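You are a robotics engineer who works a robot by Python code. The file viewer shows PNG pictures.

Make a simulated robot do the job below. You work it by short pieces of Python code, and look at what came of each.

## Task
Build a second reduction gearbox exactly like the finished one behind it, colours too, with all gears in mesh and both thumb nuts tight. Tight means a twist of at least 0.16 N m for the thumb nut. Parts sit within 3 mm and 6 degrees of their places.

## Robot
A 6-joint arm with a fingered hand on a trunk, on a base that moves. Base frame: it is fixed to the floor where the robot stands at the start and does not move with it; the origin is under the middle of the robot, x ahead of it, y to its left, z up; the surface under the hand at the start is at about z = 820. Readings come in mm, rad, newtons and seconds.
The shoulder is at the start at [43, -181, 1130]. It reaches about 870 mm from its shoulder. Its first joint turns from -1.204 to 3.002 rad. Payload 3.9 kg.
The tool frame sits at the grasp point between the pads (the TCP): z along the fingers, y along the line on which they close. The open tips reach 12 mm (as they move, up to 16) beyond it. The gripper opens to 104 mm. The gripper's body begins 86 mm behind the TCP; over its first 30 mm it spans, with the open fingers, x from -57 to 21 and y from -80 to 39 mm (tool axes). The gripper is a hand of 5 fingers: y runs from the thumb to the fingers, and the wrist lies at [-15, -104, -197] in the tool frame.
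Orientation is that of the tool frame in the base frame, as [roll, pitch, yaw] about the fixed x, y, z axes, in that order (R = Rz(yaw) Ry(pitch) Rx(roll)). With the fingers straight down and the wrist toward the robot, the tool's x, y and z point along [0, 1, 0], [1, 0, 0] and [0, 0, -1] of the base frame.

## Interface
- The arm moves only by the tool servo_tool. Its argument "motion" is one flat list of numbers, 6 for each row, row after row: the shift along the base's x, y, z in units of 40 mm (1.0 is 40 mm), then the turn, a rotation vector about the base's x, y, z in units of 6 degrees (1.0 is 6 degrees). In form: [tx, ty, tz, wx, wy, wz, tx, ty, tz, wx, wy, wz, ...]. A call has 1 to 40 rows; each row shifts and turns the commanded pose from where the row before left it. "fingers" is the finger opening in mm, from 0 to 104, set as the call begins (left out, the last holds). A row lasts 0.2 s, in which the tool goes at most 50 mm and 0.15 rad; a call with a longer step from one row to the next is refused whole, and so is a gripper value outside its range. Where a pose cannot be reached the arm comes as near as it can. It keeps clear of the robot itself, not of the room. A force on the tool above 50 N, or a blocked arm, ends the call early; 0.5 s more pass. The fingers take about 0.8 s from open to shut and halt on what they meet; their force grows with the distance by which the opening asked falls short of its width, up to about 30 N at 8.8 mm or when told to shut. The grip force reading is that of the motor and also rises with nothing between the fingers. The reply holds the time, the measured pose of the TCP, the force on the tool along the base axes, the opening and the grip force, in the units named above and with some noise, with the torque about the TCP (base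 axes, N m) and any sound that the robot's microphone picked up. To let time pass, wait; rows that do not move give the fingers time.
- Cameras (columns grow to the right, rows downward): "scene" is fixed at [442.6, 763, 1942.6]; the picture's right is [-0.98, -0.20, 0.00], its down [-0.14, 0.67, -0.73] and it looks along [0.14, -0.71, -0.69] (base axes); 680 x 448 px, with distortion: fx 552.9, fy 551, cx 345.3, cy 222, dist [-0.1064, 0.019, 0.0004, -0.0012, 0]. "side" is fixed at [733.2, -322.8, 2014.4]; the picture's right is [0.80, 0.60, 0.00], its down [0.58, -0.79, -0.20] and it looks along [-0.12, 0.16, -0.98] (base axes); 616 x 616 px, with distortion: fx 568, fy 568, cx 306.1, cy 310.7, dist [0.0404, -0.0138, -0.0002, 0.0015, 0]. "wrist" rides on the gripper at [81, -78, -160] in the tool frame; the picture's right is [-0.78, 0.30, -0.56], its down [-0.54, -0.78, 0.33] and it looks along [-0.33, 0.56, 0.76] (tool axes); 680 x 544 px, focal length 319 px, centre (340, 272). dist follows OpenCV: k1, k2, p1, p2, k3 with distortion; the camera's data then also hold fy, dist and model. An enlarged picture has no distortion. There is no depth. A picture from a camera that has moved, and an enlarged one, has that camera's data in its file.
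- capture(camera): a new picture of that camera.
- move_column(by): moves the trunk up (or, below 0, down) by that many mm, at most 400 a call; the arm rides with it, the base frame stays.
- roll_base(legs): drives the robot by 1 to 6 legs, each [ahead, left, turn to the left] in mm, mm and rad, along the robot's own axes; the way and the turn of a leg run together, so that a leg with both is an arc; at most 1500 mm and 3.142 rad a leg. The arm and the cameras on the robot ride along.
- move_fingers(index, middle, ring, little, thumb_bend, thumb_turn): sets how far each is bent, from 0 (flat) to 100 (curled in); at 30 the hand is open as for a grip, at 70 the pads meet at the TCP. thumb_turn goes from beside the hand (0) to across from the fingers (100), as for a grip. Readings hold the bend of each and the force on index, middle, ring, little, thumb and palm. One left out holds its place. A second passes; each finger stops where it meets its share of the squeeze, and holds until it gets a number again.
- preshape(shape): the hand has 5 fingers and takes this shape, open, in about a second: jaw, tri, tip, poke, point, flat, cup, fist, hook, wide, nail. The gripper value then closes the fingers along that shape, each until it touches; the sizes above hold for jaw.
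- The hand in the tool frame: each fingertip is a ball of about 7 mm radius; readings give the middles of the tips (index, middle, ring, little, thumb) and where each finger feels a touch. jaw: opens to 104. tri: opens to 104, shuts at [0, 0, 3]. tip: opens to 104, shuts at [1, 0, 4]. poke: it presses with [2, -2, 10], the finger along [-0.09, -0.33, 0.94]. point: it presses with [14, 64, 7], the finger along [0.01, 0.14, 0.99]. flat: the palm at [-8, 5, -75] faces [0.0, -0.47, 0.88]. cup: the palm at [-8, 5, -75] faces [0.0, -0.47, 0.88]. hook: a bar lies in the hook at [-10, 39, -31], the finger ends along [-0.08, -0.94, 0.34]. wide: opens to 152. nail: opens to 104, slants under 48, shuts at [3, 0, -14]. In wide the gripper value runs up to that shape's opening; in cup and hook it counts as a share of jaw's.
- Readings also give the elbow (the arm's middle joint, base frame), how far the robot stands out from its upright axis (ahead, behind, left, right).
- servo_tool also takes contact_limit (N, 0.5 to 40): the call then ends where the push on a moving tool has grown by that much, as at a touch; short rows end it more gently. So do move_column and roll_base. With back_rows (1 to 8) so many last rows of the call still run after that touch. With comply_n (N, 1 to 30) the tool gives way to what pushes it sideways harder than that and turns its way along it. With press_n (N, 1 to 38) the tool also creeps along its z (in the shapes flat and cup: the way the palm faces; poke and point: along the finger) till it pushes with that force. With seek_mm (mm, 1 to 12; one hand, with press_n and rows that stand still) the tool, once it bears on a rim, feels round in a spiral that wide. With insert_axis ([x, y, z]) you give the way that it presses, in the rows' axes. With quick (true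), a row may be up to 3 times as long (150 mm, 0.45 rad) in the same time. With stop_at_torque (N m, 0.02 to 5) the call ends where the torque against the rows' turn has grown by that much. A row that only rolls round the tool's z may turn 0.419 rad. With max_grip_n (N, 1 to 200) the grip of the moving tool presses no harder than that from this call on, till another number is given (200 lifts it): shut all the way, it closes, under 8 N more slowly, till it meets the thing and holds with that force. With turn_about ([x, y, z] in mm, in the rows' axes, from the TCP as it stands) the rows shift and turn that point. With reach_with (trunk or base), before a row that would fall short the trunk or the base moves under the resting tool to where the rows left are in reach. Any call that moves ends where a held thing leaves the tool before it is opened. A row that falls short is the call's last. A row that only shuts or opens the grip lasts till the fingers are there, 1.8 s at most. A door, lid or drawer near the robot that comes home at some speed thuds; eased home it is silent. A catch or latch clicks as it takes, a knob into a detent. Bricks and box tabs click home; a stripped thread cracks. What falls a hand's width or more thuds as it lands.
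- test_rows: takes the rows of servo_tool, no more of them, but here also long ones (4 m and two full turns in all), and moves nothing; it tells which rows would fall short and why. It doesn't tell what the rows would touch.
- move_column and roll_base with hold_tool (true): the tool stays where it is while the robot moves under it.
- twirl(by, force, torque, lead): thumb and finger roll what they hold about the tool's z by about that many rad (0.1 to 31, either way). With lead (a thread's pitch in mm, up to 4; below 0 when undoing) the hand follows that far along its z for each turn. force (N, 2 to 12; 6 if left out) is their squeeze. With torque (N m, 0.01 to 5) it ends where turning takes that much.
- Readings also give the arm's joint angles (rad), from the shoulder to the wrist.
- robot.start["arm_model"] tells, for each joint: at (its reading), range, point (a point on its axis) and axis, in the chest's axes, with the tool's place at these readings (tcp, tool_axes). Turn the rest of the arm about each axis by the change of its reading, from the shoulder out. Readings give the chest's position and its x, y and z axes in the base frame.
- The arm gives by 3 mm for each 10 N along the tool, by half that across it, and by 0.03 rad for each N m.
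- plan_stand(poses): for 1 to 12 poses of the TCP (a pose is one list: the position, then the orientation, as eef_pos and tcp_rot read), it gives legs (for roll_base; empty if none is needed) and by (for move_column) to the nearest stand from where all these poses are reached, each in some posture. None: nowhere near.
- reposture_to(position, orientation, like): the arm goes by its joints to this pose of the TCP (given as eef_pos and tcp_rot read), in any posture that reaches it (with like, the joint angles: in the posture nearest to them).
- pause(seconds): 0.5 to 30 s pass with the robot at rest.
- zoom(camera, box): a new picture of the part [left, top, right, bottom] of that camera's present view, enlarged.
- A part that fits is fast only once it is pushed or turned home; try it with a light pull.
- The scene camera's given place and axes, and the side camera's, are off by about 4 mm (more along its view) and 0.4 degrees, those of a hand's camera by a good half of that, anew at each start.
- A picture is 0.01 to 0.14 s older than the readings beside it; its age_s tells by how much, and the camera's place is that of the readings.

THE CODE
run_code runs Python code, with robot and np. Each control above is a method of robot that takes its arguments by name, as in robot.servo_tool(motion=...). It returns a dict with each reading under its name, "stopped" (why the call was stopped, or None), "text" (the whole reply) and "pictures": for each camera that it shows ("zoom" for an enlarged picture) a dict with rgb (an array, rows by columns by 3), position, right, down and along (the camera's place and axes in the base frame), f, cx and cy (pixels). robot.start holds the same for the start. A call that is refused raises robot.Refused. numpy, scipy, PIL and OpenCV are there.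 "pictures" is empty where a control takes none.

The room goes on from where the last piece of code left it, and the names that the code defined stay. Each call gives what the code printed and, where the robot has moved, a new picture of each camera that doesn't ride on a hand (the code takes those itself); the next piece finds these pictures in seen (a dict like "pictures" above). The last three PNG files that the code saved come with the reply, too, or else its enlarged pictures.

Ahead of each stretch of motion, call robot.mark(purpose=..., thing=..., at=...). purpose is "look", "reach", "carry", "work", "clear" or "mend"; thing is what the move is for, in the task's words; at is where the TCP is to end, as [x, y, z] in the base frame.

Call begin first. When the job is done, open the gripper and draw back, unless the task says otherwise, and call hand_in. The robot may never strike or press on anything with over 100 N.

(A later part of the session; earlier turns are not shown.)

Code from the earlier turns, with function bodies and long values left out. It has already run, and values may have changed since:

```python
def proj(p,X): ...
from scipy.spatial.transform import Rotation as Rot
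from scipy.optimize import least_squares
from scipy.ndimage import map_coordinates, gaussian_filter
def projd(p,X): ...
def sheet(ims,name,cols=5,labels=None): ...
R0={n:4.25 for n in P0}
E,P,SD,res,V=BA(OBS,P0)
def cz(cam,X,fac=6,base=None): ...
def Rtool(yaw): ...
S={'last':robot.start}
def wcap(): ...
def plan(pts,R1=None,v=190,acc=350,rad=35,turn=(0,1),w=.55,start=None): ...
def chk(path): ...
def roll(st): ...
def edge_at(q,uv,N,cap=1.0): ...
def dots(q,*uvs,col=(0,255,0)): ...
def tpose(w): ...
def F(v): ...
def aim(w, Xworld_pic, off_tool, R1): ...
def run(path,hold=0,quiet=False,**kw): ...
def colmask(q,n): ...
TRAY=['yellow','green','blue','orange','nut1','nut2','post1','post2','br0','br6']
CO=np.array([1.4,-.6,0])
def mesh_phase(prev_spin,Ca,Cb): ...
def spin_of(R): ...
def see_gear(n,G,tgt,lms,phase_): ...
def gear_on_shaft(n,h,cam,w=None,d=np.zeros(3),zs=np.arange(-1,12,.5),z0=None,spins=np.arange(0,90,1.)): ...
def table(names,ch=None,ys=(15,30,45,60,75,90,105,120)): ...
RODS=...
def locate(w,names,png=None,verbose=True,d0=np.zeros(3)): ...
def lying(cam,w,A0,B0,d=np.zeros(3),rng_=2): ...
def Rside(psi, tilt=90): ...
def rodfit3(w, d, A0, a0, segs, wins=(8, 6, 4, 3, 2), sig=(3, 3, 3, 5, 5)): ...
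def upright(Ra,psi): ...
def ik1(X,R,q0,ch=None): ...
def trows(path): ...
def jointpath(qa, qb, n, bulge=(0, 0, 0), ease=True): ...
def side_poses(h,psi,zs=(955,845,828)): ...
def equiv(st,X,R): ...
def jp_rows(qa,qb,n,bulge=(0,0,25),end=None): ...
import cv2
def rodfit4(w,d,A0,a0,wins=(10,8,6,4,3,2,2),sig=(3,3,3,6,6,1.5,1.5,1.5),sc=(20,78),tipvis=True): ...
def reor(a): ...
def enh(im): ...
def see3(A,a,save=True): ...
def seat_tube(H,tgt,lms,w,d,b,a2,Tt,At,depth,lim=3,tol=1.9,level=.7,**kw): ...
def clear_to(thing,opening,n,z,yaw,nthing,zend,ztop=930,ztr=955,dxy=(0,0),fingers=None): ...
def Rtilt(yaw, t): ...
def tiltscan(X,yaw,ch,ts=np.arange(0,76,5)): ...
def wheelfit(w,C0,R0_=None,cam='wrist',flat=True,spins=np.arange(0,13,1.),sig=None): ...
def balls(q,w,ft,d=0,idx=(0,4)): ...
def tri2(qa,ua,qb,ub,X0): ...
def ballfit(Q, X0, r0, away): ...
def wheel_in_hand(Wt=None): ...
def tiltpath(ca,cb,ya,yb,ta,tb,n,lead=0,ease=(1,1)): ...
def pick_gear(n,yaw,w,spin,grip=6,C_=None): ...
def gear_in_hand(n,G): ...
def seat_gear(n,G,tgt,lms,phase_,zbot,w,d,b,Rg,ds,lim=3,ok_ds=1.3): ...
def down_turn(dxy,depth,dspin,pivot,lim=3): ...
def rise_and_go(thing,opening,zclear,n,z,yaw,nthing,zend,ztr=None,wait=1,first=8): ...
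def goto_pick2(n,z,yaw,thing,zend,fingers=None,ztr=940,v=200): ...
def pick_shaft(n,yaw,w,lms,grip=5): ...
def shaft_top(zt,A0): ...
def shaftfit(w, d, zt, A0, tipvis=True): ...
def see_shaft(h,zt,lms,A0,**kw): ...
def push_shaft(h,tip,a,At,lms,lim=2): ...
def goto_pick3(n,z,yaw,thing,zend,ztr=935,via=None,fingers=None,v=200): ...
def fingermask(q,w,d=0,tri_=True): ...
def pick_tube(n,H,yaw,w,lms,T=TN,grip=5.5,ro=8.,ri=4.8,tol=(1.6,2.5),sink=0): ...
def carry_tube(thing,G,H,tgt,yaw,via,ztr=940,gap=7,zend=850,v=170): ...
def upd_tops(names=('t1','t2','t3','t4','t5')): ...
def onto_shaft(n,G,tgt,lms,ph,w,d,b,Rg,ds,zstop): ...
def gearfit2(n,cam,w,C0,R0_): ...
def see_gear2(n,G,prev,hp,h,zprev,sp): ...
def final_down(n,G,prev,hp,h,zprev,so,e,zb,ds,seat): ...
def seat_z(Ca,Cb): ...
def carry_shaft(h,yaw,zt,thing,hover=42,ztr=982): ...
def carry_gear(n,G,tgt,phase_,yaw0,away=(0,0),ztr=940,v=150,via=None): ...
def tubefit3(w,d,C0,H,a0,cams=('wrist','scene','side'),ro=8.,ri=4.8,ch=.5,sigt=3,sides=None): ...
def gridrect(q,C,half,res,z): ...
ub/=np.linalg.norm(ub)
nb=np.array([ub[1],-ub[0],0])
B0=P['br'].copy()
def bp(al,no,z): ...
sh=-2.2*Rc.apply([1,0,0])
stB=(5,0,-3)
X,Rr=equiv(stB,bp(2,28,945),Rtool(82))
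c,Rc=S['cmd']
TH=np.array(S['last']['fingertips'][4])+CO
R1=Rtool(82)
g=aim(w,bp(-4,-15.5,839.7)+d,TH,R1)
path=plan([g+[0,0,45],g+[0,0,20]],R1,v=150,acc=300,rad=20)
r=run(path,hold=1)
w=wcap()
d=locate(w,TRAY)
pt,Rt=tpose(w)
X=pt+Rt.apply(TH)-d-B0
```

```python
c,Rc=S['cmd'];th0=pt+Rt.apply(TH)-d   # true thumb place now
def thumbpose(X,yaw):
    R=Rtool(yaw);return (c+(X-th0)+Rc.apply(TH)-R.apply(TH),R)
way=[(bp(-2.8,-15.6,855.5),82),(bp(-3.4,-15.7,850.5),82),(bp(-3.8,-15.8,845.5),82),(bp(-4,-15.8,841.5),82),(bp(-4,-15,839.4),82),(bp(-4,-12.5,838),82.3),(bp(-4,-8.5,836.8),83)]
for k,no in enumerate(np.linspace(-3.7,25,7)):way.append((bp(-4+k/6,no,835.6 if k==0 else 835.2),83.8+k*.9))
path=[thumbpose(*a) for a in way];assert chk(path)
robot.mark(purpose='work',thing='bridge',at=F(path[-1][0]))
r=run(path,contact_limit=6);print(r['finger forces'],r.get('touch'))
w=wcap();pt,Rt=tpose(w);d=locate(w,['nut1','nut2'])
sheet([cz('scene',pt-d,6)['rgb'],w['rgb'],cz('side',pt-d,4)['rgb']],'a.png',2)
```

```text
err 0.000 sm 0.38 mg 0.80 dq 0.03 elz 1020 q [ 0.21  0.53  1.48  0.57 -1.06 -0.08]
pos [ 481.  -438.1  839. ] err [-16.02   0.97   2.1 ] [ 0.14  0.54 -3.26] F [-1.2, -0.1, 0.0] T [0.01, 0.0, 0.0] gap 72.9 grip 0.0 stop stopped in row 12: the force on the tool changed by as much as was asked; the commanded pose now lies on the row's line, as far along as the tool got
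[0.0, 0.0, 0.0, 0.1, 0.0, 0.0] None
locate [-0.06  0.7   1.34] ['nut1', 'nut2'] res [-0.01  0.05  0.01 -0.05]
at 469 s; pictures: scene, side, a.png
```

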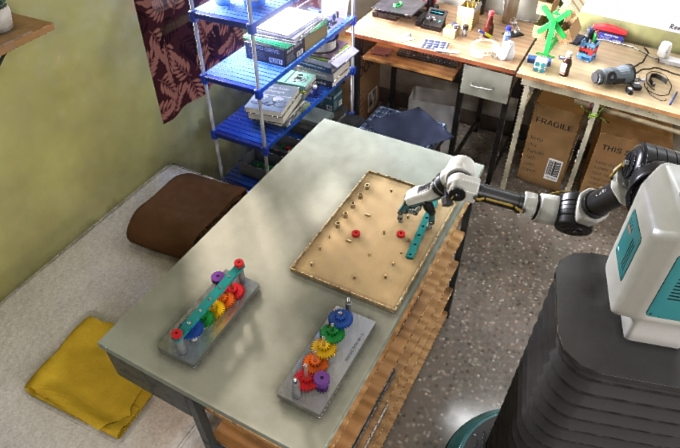

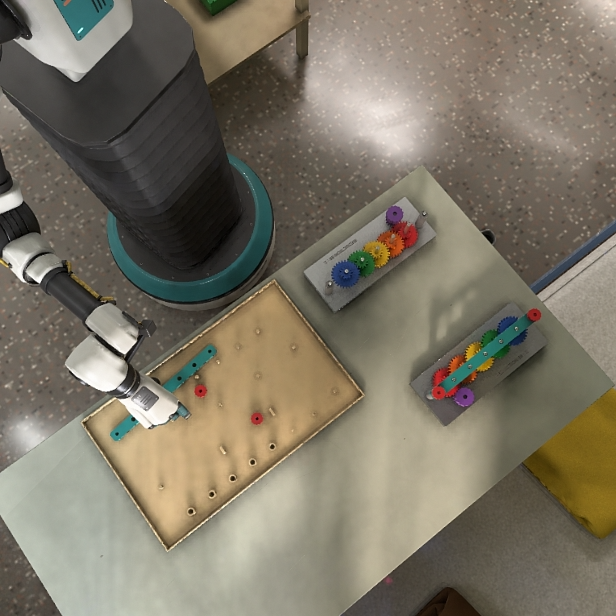

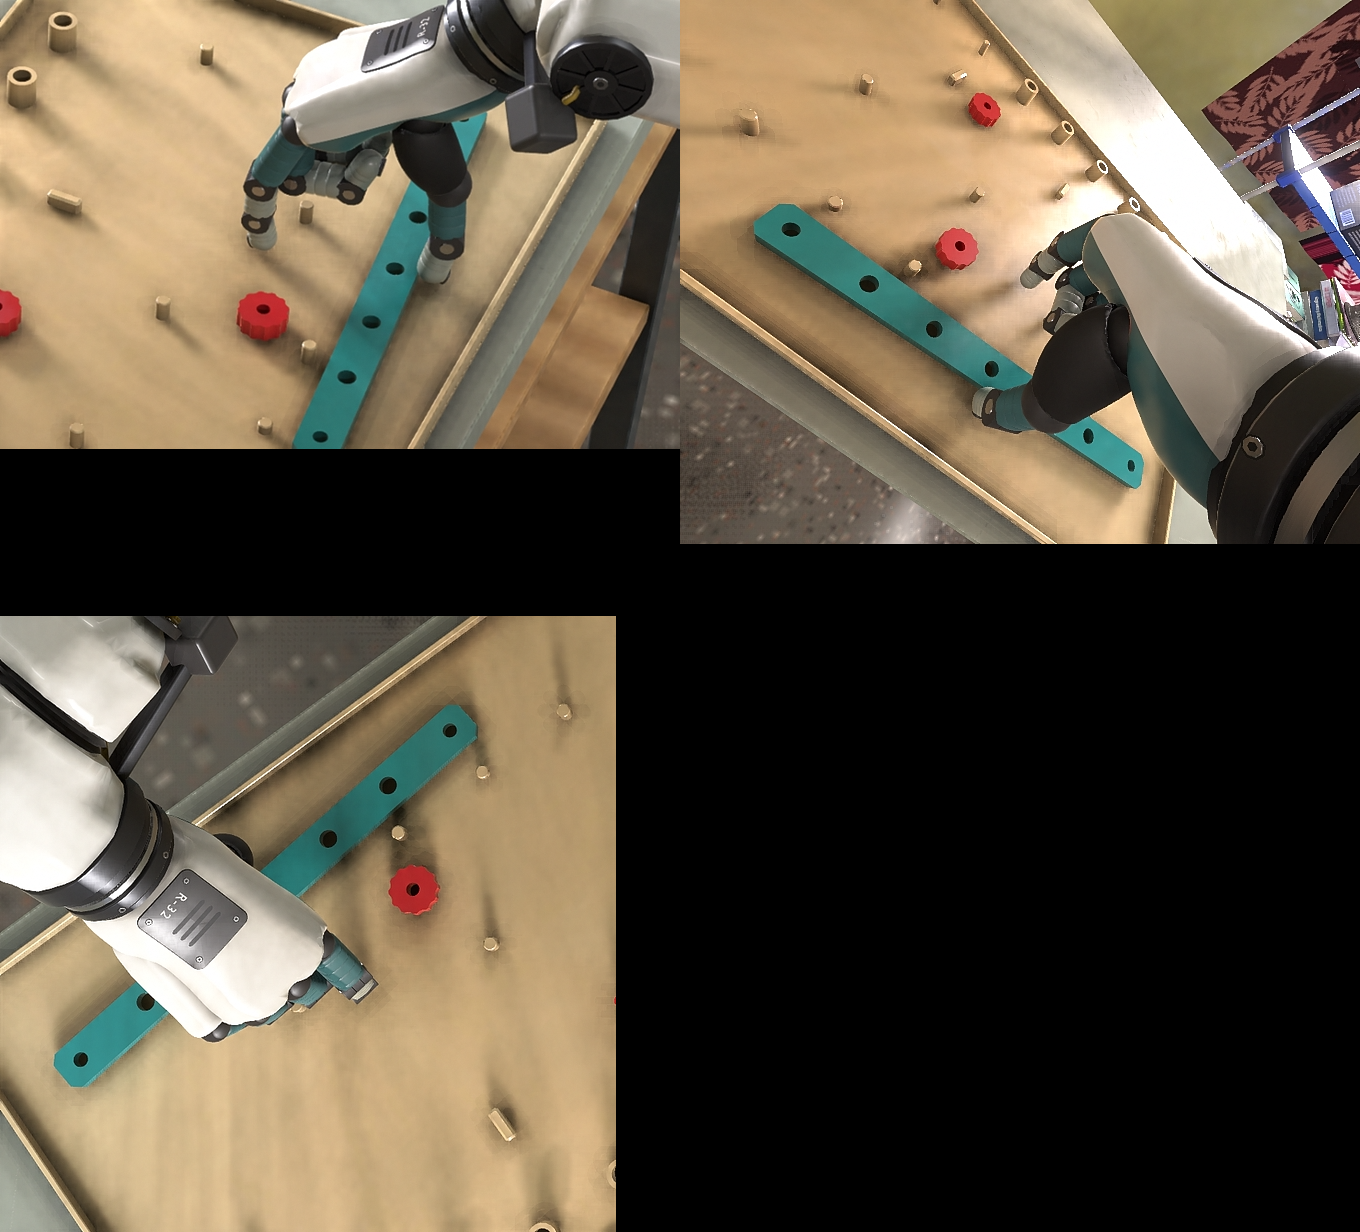

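```python
HX=np.array([-123.1,-80.8,-40.4,0,40.4,80.8,123.1]);HR=np.array([3.68,4.3,4.3,4.3,4.3,4.3,3.68])
def brmodel(hr=HR,hw=11.):
    Pm=[];Tm=[];K=[]
    t=np.linspace(0,2*np.pi,24,endpoint=False)
    for k,(x,r) in enumerate(zip(HX,hr)):
        Pm.append(np.c_[x+r*np.cos(t),r*np.sin(t),0*t]);Tm.append(np.c_[-np.sin(t),np.cos(t),0*t]);K+=[k]*len(t)
    xs=np.arange(-126,127,4.)
    for k,(y,z) in enumerate([(hw,0),(-hw,0),(hw,-8),(-hw,-8)]):
        Pm.append(np.c_[xs,y+0*xs,z+0*xs]);Tm.append(np.tile([1.,0,0],(len(xs),1)));K+=[10+k]*len(xs)
    return np.vstack(Pm),np.vstack(Tm),np.array(K)
BM=brmodel()
def brfit(Q,C0,Rb0,sig=(5,5,3,3,2,6),wins=(8,5,3,2),grid=None,BM=None,wts=None):
    Pm,Tm,K=BM or globals()['BM']
    def RT(x):return C0+x[:3],Rb0*Rot.from_rotvec(np.radians(x[3:6]))
    def fa(q,x,idx):
        C,R=RT(x);X=C+R.apply(Pm[idx]);uv=proj(q,X);t=proj(q,X+.05*R.apply(Tm[idx]))-uv;N=np.c_[t[:,1],-t[:,0]];return uv,N/np.linalg.norm(N,axis=1)[:,None]
    MK=[cv2.dilate(cv2.morphologyEx(colmask(q,'teal').astype(np.uint8),cv2.MORPH_OPEN,np.ones((3,3),np.uint8)),np.ones((7,7),np.uint8))>0 for q in Q]
    def vis(q,mk,x):
        C,R=RT(x);cy=R.inv().apply(q['position']-C)[1]
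        ok=(K<12)|((K==12)&(cy>30))|((K==13)&(cy<-30));idx=np.where(ok)[0];uv,N=fa(q,x,idx);H,W=mk.shape
        o=(uv[:,0]>8)&(uv[:,0]<W-9)&(uv[:,1]>8)&(uv[:,1]<H-9);u=np.clip(uv.round().astype(int),0,[W-1,H-1]);return idx[o&mk[u[:,1],u[:,0]]]
    x=np.zeros(6)
    if grid is not None:
        sc=[]
        for g in grid:
            g=np.array(g,float);s_=0
            for q,mk in zip(Q,MK):
                idx=vis(q,mk,g)
                if len(idx):uv,N=fa(q,g,idx);s_+=np.sqrt(np.minimum(edge_at(q,uv,N),3)).sum()
            sc.append(s_)
        x=np.array(grid[int(np.argmax(sc))],float)
    for wn in wins:
        T_=[]
        for q,mk in zip(Q,MK):
            idx=vis(q,mk,x)
            if len(idx)<3:continue
            uv,N=fa(q,x,idx);s=np.arange(-wn,wn+.1,.5);g=gaussian_filter(edge_at(q,uv[:,None]+s[None,:,None]*N[:,None],N[:,None]),(0,1.5));T_.append((q,idx,uv+s[g.argmax(1)][:,None]*N,N,np.minimum(g.max(1)/.5,1)*np.where(K[idx]<10,1,.6)))
        sol=least_squares(lambda y:np.concatenate([((fa(q,y,idx)[0]-tg)*N).sum(1)*wt for q,idx,tg,N,wt in T_]+[y/np.array(sig)]),x,loss='cauchy',f_scale=1.);x=sol.x
    C,R=RT(x);return C,R,float(np.median(abs(sol.fun))),[dots(t[0],fa(t[0],x,t[1])[0],col=(255,0,0)) for t in T_]
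Rb=Rot.from_euler('z',79,degrees=True);Cb=bp(2,23,833.1)
Q=[cz('side',Cb,4.2),cz('scene',Cb,6)]
Cb,Rb,e,ims=brfit(Q,Cb,Rb,sig=(9,9,1,.5,.5,9),grid=[[i,j,0,0,0,k] for i in np.arange(-4,4.1,1) for j in np.arange(-4,4.1,1) for k in np.arange(-2,2.1,.5)])
print(Cb,(Cb-B0)@ub,(Cb-B0)@nb,Rb.as_euler('xyz',degrees=True),e)
PEG=[np.array([492.5,-367.8,837]),np.array([507.8,-317.5,837]),np.array([506.5,-466,837])]
for p_ in PEG:print('peg in bridge',Rb.inv().apply(p_-Cb))
X=pt+Rt.apply(np.array(r['fingertips'][4])+CO)-d;print('thumb',Rb.inv().apply(X-Cb),X,'index',pt+Rt.apply(np.array(r['fingertips'][0])+CO)-d)
print(r['text'])
sheet(ims+[cz('scene',X,16)['rgb'],cz('wrist',X+d,5,w)['rgb']],'a.png',2)
```

```text
[ 457.55 -431.13  833.08] 2.2543102023156965 25.963388962074223 [-0.18  0.03 79.37] 0.3106798889269936
peg in bridge [ 68.69 -22.68   3.89]
peg in bridge [120.95 -28.43   3.89]
peg in bridge [-25.24 -54.56   3.74]
thumb [-6.39 17.56  2.5 ] [ 439.1  -434.17  835.53] index [ 523.83 -439.49  833.43]
clock: 468.8
eef_pos: [481.0, -438.1, 839.0]
tcp_rot: [-3.132, -0.002, 1.5]
ft_force: [-1.2, -0.1, 0.0]
ft_torque: [0.01, 0.0, 0.0]
finger_gap: 72.9
grasp_force: 0.0
shape: nail
bend: [42.0, 93.0, 95.0, 96.0, 43.0, 100.0]
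finger forces: [0.0, 0.0, 0.0, 0.1, 0.0, 0.0]
fingertips: [[0.1, 42.8, 3.9], [-9.1, -4.2, -47.8], [-25.2, -8.0, -56.2], [-37.1, -8.6, -62.2], [-0.8, -42.1, 2.5]]
joint angles: [0.143, 0.541, 0.0, 1.58, 0.517, -1.075, 0.044]
elbow: [74.6, -353.8, 1019.5]
joints allow a turn about the tool's z of: [2.443, -1.396]
trunk travel left (down, up): [-400.0, 57.0]
robot x, y, heading: [8.3, 3.3, -0.043]
stands out: [545.0, 307.0, 284.0, 482.0]
chest position: [-17.9, -2.9, 1296.6]
chest axes: [[0.9992, -0.0388, -0.0101], [0.0388, 0.9992, 0.0035], [0.01, -0.0039, 0.9999]]
stopped in row 12: the force on the tool changed by as much as was asked; the commanded pose now lies on the row's line, as far along as the tool got
at 469 s; pictures: a.png
```

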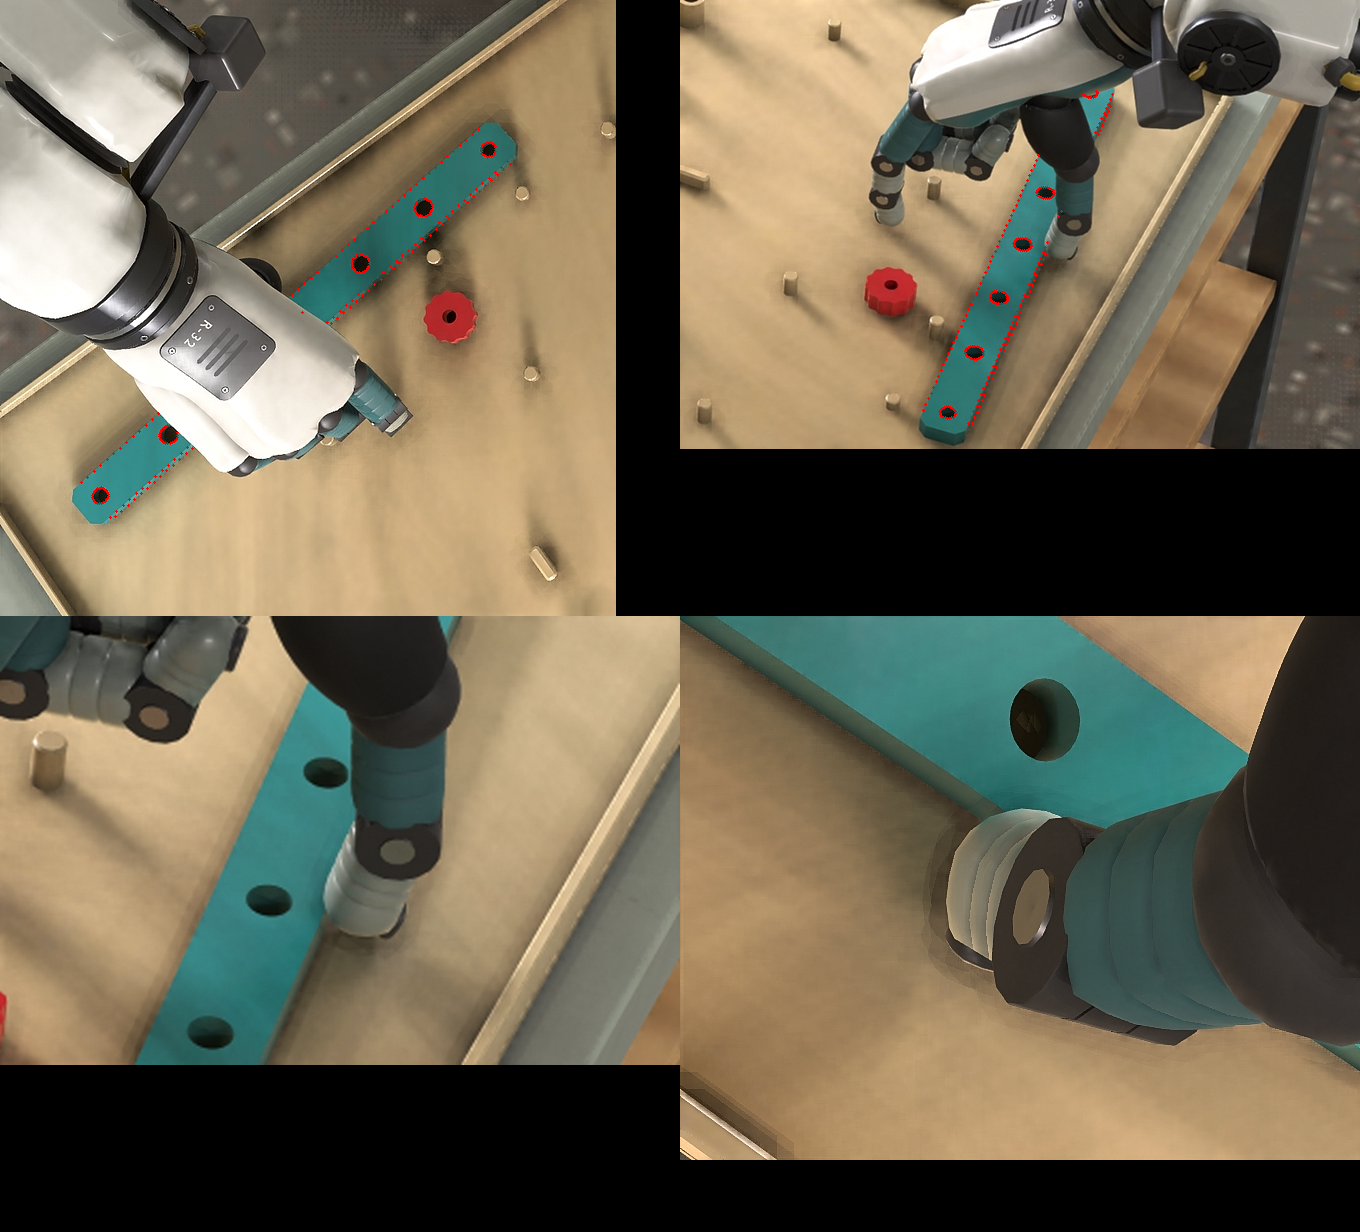

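```python
c,Rc=S['cmd'];TH=np.array(r['fingertips'][4])+CO;th0=X.copy();a0_=(th0-B0)@ub;n0_=(th0-B0)@nb;print(a0_,n0_)
way=[(bp(a0_,n0_+1.5,837.4),86.2),(bp(a0_+.2,n0_+6,837.6),86.6),(bp(a0_+.5,n0_+10.5,837.6),87),(bp(a0_+.8,n0_+15,837.6),87.4),(bp(a0_+1,n0_+17.5,837.6),87.6)]
path=[thumbpose(*a) for a in way];assert chk(path)
robot.mark(purpose='work',thing='bridge',at=F(path[-1][0]))
r=run(path,contact_limit=5);print(r['finger forces'],r.get('touch'),r['fingertips'])
w=wcap();pt,Rt=tpose(w);d=locate(w,['nut1','nut2'])
Cb=Cb+16*nb;Rb=Rot.from_euler('z',84,degrees=True);Q=[cz('side',Cb,4.2),cz('scene',Cb,6)]
Cb,Rb,e,ims=brfit(Q,Cb,Rb,sig=(9,9,1,.5,.5,9),grid=[[i,j,0,0,0,k] for i in np.arange(-4,4.1,1) for j in np.arange(-3,3.1,1) for k in np.arange(-4,4.1,.5)])
print(Cb,(Cb-B0)@ub,(Cb-B0)@nb,Rb.as_euler('xyz',degrees=True),e)
for p_ in PEG:print('peg in bridge',Rb.inv().apply(p_-Cb))
X=pt+Rt.apply(np.array(r['fingertips'][4])+CO)-d;print('thumb',Rb.inv().apply(X-Cb),X)
sheet(ims,'a.png',2)
```

```text
-5.789486503797543 9.090289460394859
err 0.000 sm 0.39 mg 0.93 dq 0.02 elz 1022 q [ 0.22  0.53  1.49  0.55 -1.06 -0.04]
pos [ 498.2 -440.3  839.4] err [ 0.05  0.47 -2.08] [ 0.22 -0.39  0.58] F [-0.9, 0.3, 0.5] T [-0.02, 0.03, -0.02] gap 72.9 grip 0.1 stop None
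[0.0, 0.0, 0.0, 0.1, 0.8, 0.1] [None, None, None, None, [-0.3, -38.6, 6.6]] [[0.1, 42.8, 3.9], [-9.1, -4.2, -47.8], [-25.2, -8.0, -56.2], [-37.1, -8.6, -62.2], [0.2, -44.0, 3.0]]
locate [ 0.15  0.97 -0.86] ['nut1', 'nut2'] res [ 0.02 -0.04 -0.02  0.04]
[ 471.39 -433.85  833.32] 3.4939163793149017 40.0201403038034 [-0.32 -0.09 84.6 ] 0.3007651900517819
peg in bridge [ 67.75 -14.82   3.49]
peg in bridge [119.27 -25.32   3.36]
peg in bridge [-28.7  -38.     3.51]
thumb [-6.23 16.04  2.94] [ 454.82 -438.55  836.17]
at 470 s; pictures: scene, side, a.png
```

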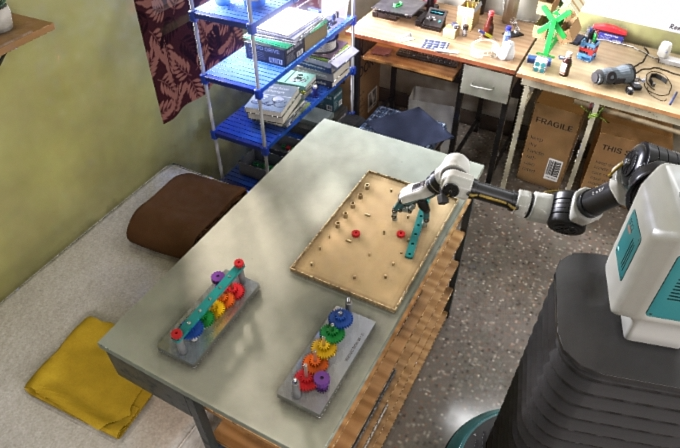

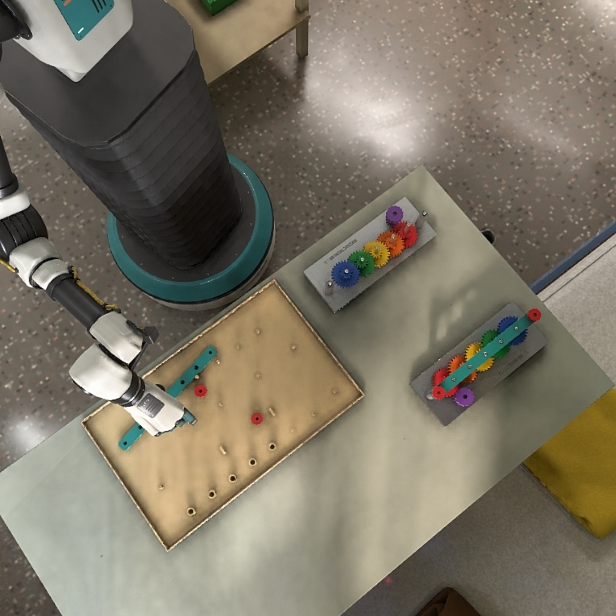

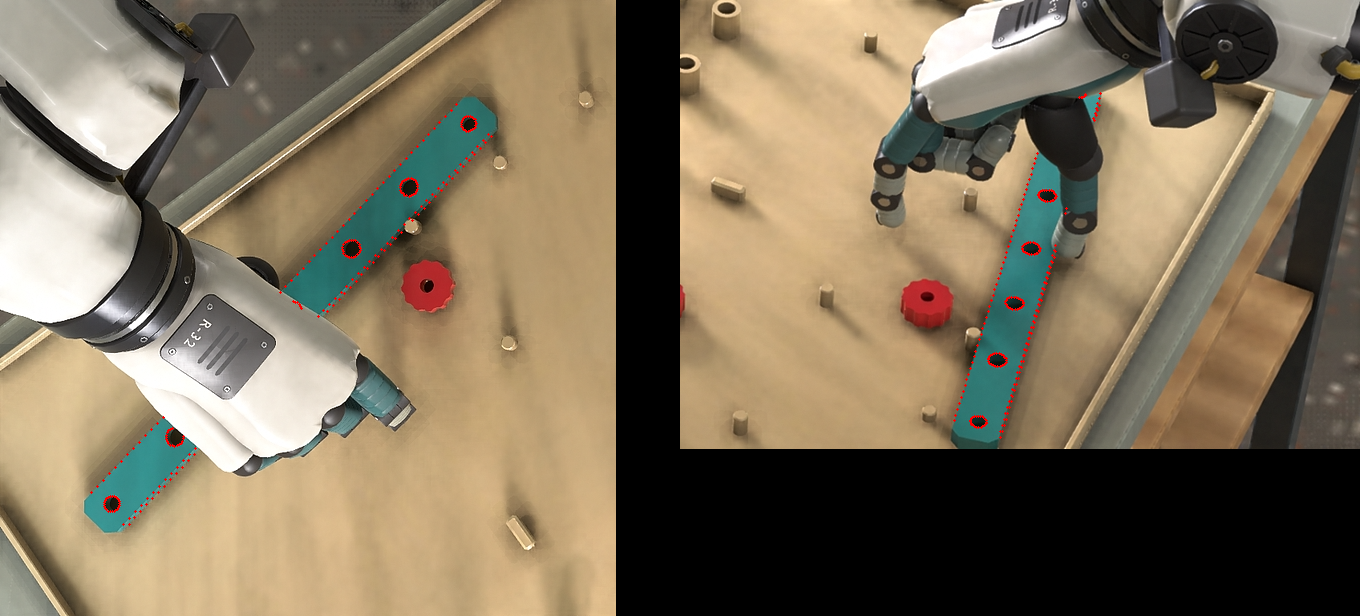

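```python
TB=np.array([3.6,-2.,-15.])
R1=Rtool(85);g=aim(w,Cb+d,TB+[0,0,11],R1);c=S['cmd'][0];print(c,g)
path=plan([c+(g-c)*[.45,.45,0]+[0,0,1.5],g],R1,v=70,acc=200,rad=10);assert chk(path)
robot.mark(purpose='reach',thing='bridge',at=F(g-[0,0,11]))
r=run(path,hold=1,fingers=30);print(r['finger forces'],r.get('touch'),r['fingertips'])
def brsee(Cb,Rb,lms,flat=True,rng=3,fixed=('side','scene'),w=None):
    w=w or wcap();pt,Rt=tpose(w);d=locate(w,lms,verbose=False)
    Q=[cz(c_,Cb,4.2 if c_=='side' else 6) for c_ in fixed]
    Qw=[]
    for xa,fac in((0,5),(60,4),(115,5),(-105,5)):
        X=Cb+d+Rb.apply([xa,0,0]);u,v=projd(w,X)
        if 5<u<675 and 5<v<539:q=cz('wrist',X,fac,w);q['position']=q['position']-d;Qw.append(q)
    g_=np.arange(-rng,rng+.1,1);grid=[[i,j,0,0,0,k] for i in g_ for j in g_ for k in np.arange(-2,2.1,.5)]
    sg=(9,9,1,.5,.5,9) if flat else (9,9,9,5,5,9)
    C1,R1,e,ims=brfit(Q+Qw,Cb,Rb,sig=sg,grid=grid)
    print('bridge',C1,R1.as_euler('xyz',degrees=True),round(e,2),'d',d,'| in tool',Rt.inv().apply(C1+d-pt),(Rt.inv()*R1*Rot.from_euler('x',np.pi)).as_euler('xyz',degrees=True))
    return w,d,C1,R1,ims
w,d,Cb,Rb,ims=brsee(Cb,Rb,['nut1','nut2'])
sheet(ims[1:4]+[w['rgb']],'a.png',2)
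```

```text
[ 498.15 -440.77  841.48] [ 471.89 -436.82  831.41]
err 0.000 sm 0.39 mg 0.93 dq 0.04 elz 1019 q [ 0.11  0.55  1.58  0.51 -1.03  0.06]
pos [ 470.1 -436.9  830.3] err [-1.79 -0.08 -1.11] [-0.03 -0.38  0.6 ] F [-0.8, 0.1, -0.1] T [0.02, 0.01, 0.0] gap 33.1 grip 0.6 stop None
[0.0, 0.1, 0.1, 0.0, 0.0, 0.0] None [[1.9, 20.3, -13.7], [-9.1, -4.2, -47.8], [-24.9, -6.9, -54.9], [-35.7, -7.7, -61.3], [0.5, -27.8, -13.7]]
bridge [ 471.7  -434.15  833.05] [-0.48 -0.   84.88] 0.3 d [-1.09 -0.16 -0.39] | in tool [ 3.11 -0.49 -2.8 ] [-0.1  -0.04  0.7 ]
at 472 s; pictures: scene, side, a.png
```

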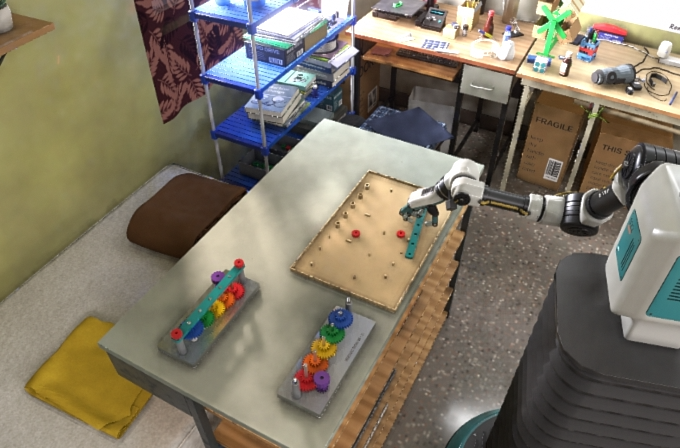

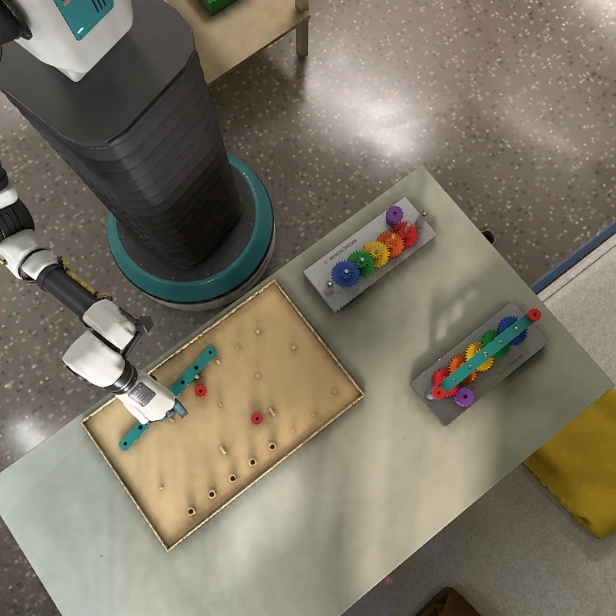

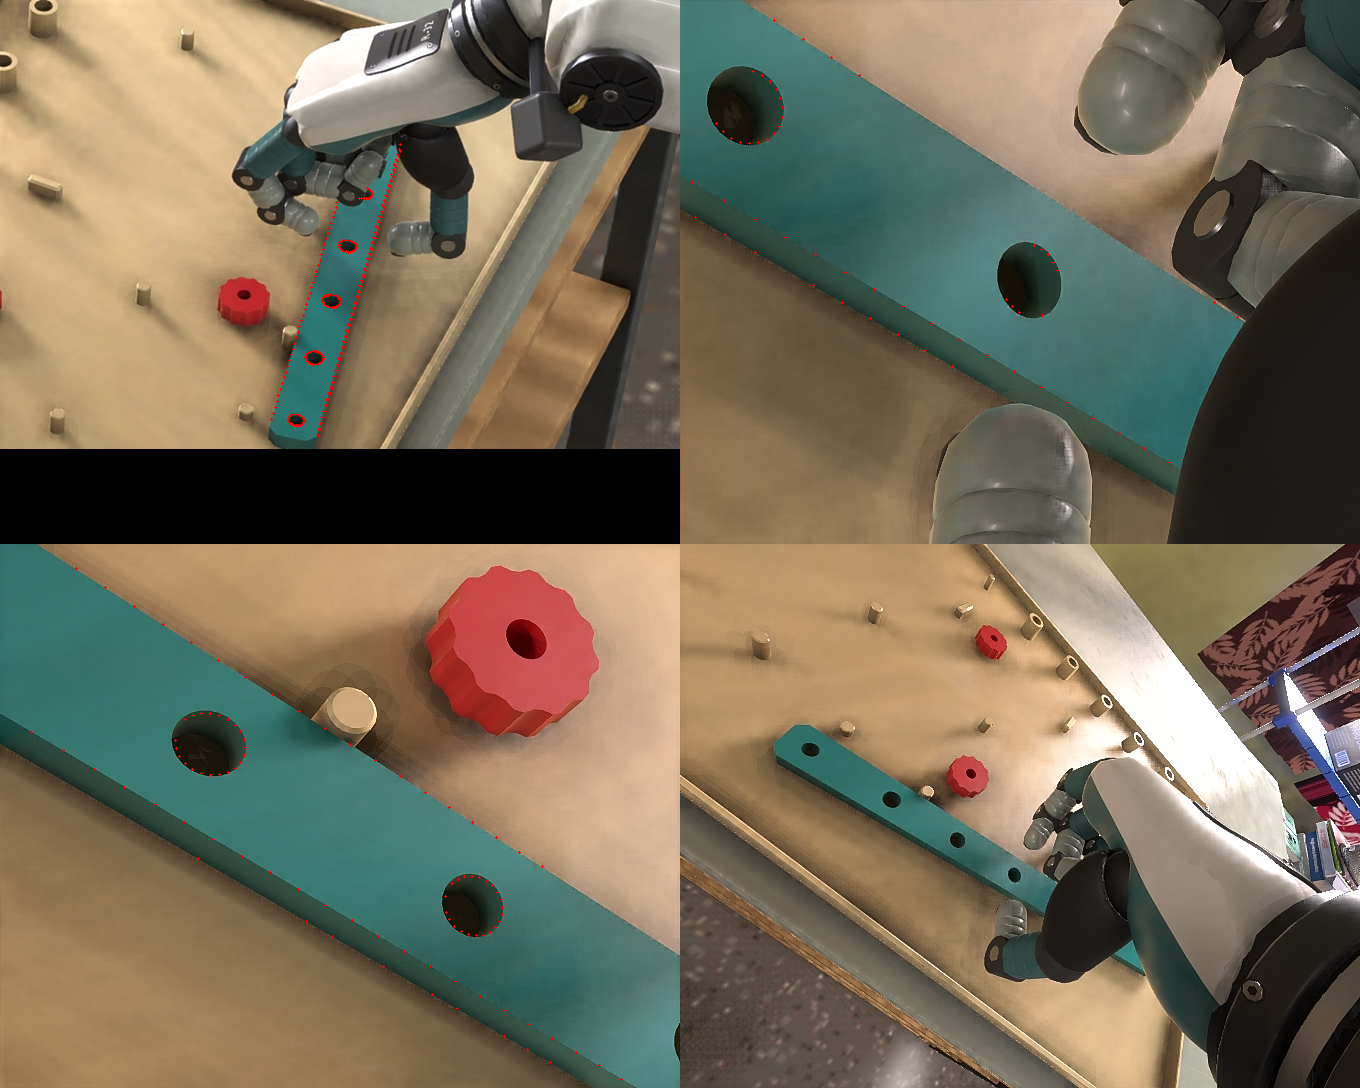

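```python
TB=np.array([3.3,-3.,-15.]);R1=S['cmd'][1]
g=aim(w,Cb+d,TB,R1);c=S['cmd'][0];dep=c[2]-g[2]+3;print(g-c)
path=[(np.r_[c[:2]+(g-c)[:2]*min(1,z/4),c[2]-z],R1) for z in (1,4,8,11,13,dep)]
r=run(path,contact_limit=1.5);print(r['finger forces'],r.get('touch'))
w,d,Cb,Rb,ims=brsee(Cb,Rb,['nut1','nut2'],rng=1)
sheet(ims[1:3]+[cz('scene',Cb,14)['rgb']],'a.png',2)
```

```text
[  2.43  -0.41 -12.2 ]
pos [ 473.4 -436.   819.4] err [-0.92  1.23  3.19] [ 0.14 -0.39  0.71] F [0.9, -0.3, -0.6] T [0.0, 0.0, -0.02] gap 30.4 grip 0.0 stop stopped in row 6: the force on the tool changed by as much as was asked; the commanded pose now lies on the row's line, as far along as the tool got
[0.1, 0.0, 0.0, 0.1, 0.0, 0.1] None
bridge [ 471.63 -434.06  833.05] [-0.42 -0.09 84.87] 0.31 d [-1.04 -0.13 -0.09] | in tool [  2.38  -2.81 -15.98] [-0.07  0.04  0.65]
at 474 s; pictures: scene, side, a.png
```

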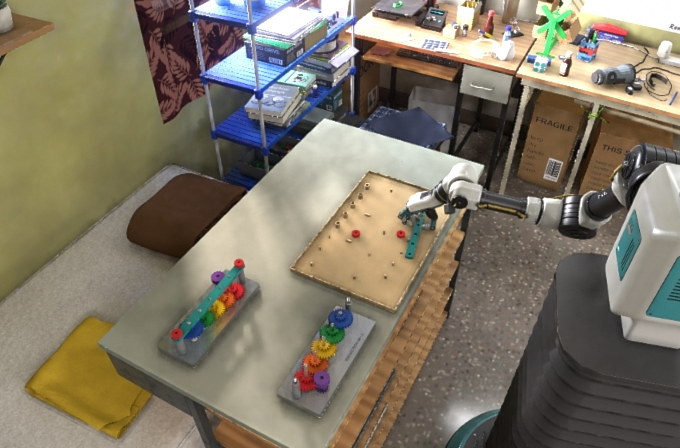

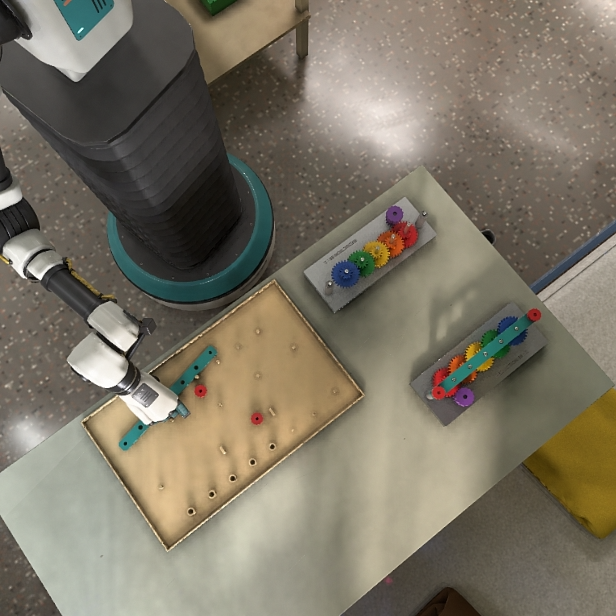

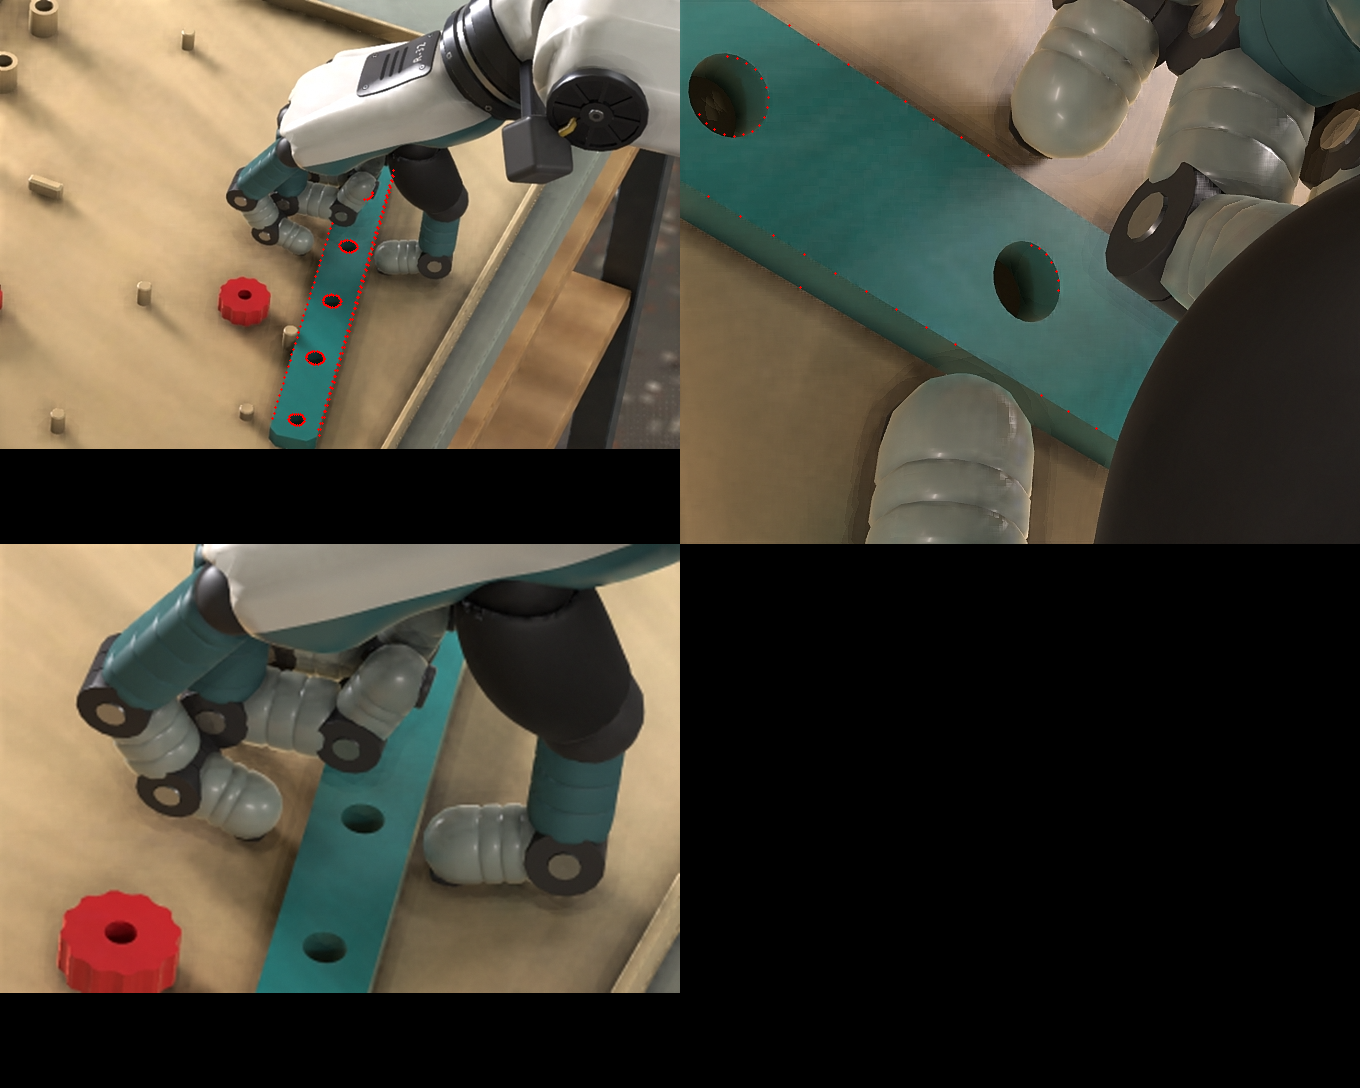

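```python
r=run([],hold=4,fingers=0,max_grip_n=7,press_n=2);print(r['finger forces'],r['touch'],r['fingertips'])
w,d,Cb,Rb,ims=brsee(Cb,Rb,['nut1','nut2'],flat=False,rng=2)
pt,Rt=tpose(w);GB=(Rt.inv().apply(Cb+d-pt),Rt.inv()*Rb)
if min(r['finger forces'][0],r['finger forces'][4])>4:
    c,Rc=S['cmd'];robot.mark(purpose='carry',thing='bridge',at=F(np.r_[P['h3'][:2],890]))
    r=run([(c+[0,0,z]-nb*min(z/6,2),Rc) for z in(2,7,15,24,30)],hold=1);print(r['finger forces'],r['touch'],r['fingertips'])
    w=wcap();pt,Rt=tpose(w);w,d,Cb,Rb,ims=brsee(pt+Rt.apply(GB[0])-d,Rt*GB[1],['nut1','nut2'],flat=False,rng=1,w=w)
sheet(ims[1:4]+[cz('scene',Cb,14)['rgb']],'a.png',2)
```

```text
pos [ 474.1 -435.6  817.3] err [ 0.7  0.4 -2.1] [-0.01 -0.11 -0.  ] F [-0.34, -0.22, 2.48] T [0.02, -0.03, 0.02] gap 16.7 grip 7.4 stop None
[8.1, 0.0, 0.0, 0.0, 7.9, 0.1] [[1.9, 9.9, -10.3], None, None, None, [2.3, -11.6, -11.9]] [[2.9, 14.9, -12.6], [-9.5, -4.0, -56.2], [-25.3, -6.8, -63.7], [-35.8, -7.3, -68.5], [3.1, -18.3, -14.7]]
bridge [ 472.24 -433.65  833.12] [-0.43  0.03 85.72] 0.31 d [-0.37  0.27  1.43] | in tool [  3.38  -1.52 -15.72] [ 0.07 -0.04 -0.09]
pos [ 472.9 -437.4  845.3] err [ 0.72 -2.36 -2.  ] [-0.11  0.01 -0.  ] F [-0.7, 0.0, -0.5] T [0.0, 0.03, -0.03] gap 16.1 grip 6.3 stop None
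[6.8, 0.0, 0.0, 0.0, 6.8, 0.0] [[2.0, 10.2, -10.9], None, None, None, [1.8, -12.3, -13.2]] [[2.9, 14.9, -12.6], [-8.8, -3.1, -58.6], [-24.7, -4.3, -65.0], [-36.5, -6.2, -69.4], [2.8, -17.1, -14.4]]
bridge [ 471.51 -433.72  860.42] [ 0.27  0.69 85.82] 0.54 d [-1.4   0.91  1.32] | in tool [  3.71  -1.15 -14.92] [ 0.57 -0.76 -0.2 ]
at 477 s; pictures: scene, side, a.png
```

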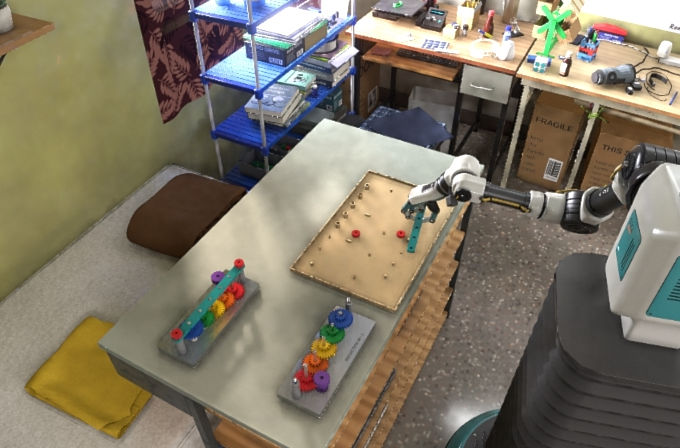

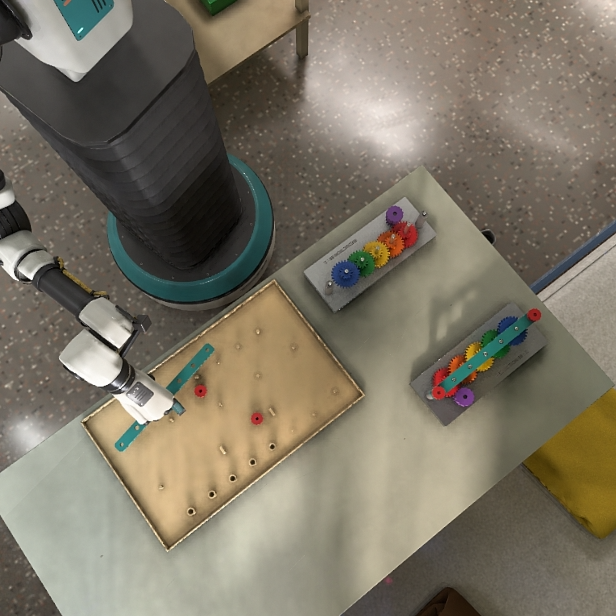

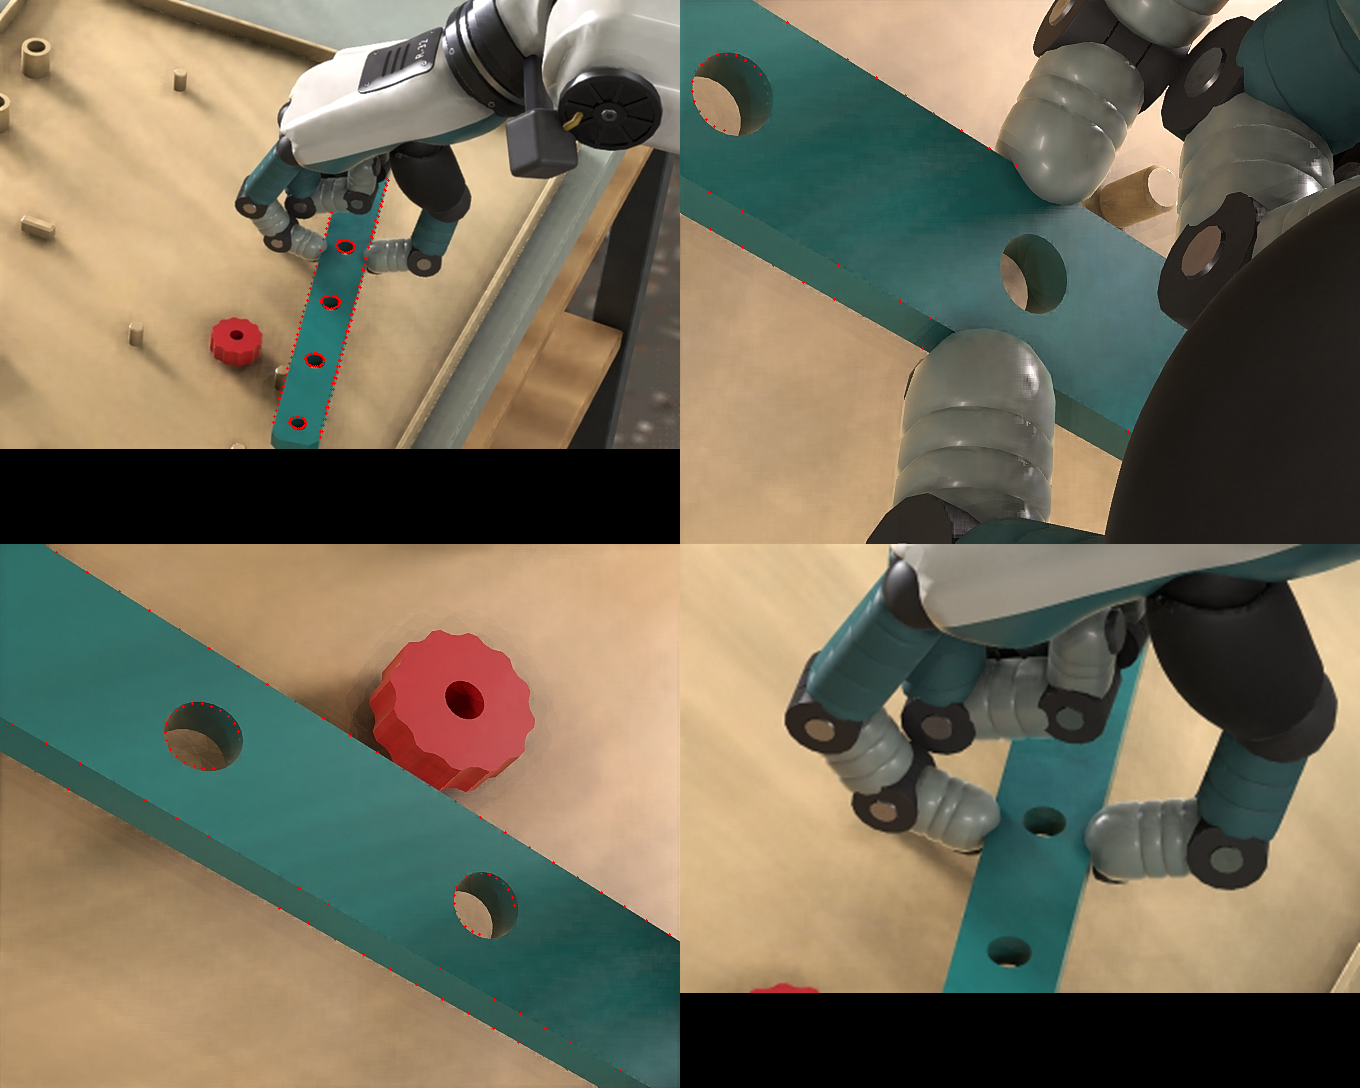

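```python
pt,Rt=tpose(w);GB=(Rt.inv().apply(Cb+d-pt),Rt.inv()*Rb)
uh=P['studA']-P['studB'];HD=np.degrees(np.arctan2(uh[1],uh[0]));MID=(P['studA']+P['studB'])/2;print(HD,MID,np.linalg.norm(uh),P['h3'])
stG=(5,0,32);Rp=Rtool(HD+.2);Xp=np.r_[MID[:2],955]-Rp.apply(GB[0])+[-2,2,0]
X,Rr=equiv(stG,Xp,Rp);print(X,Rr.as_euler('xyz',degrees=True))
c,Rc=S['cmd'];path=plan([c+[6,8,55],X],Rr,v=130,acc=200,rad=40,turn=(.08,.97),w=.5);assert chk(path)
robot.mark(purpose='carry',thing='bridge',at=F(np.r_[Xp[:2],890]))
r=run(path);print(r['finger forces'],r['touch'])
if not r['stopped'] and r['finger_gap']>14:
    r=roll(stG);print(r['finger forces'],r['touch'])
w=wcap();pt,Rt=tpose(w);sheet([w['rgb'],cz('scene',pt,4)['rgb'],cz('side',pt,3.5)['rgb']],'a.png',2)
```

```text
73.90298769871602 [638.66  58.2  912.8 ] 246.04659802565857 [638.63  58.27 841.16]
[ 559.18 -308.28  940.08] [180.     0.    39.88]
err 0.000 sm 0.38 mg 0.36 dq 0.11 elz 1000 q [ 0.52 -0.04  1.46 -0.51 -1.51  0.76]
pos [ 558.6 -308.5  939.7] err [-0.58 -0.22 -0.38] [-0.39  0.05 -0.06] F [0.1, 0.3, -0.1] T [0.04, 0.0, 0.02] gap 16.2 grip 6.8 stop None
[6.6, 0.1, 0.1, 0.0, 6.6, 0.1] [[3.0, 9.7, -10.8], None, None, None, [2.2, -12.1, -13.0]]
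rolled (array([6.31, 1.14]), np.float64(0.5630194751516134)) [7.8, 3.9, 0.565] want [ 4.81 -1.38] 0.559 tcp [636.5, 55.7, 938.5] [179.74   0.29  74.37] None 16.2 6.7
[6.4, 0.0, 0.0, 0.1, 6.3, 0.1] [[1.6, 10.5, -11.7], None, None, None, [2.5, -11.9, -12.8]]
at 483 s; pictures: scene, side, a.png
```

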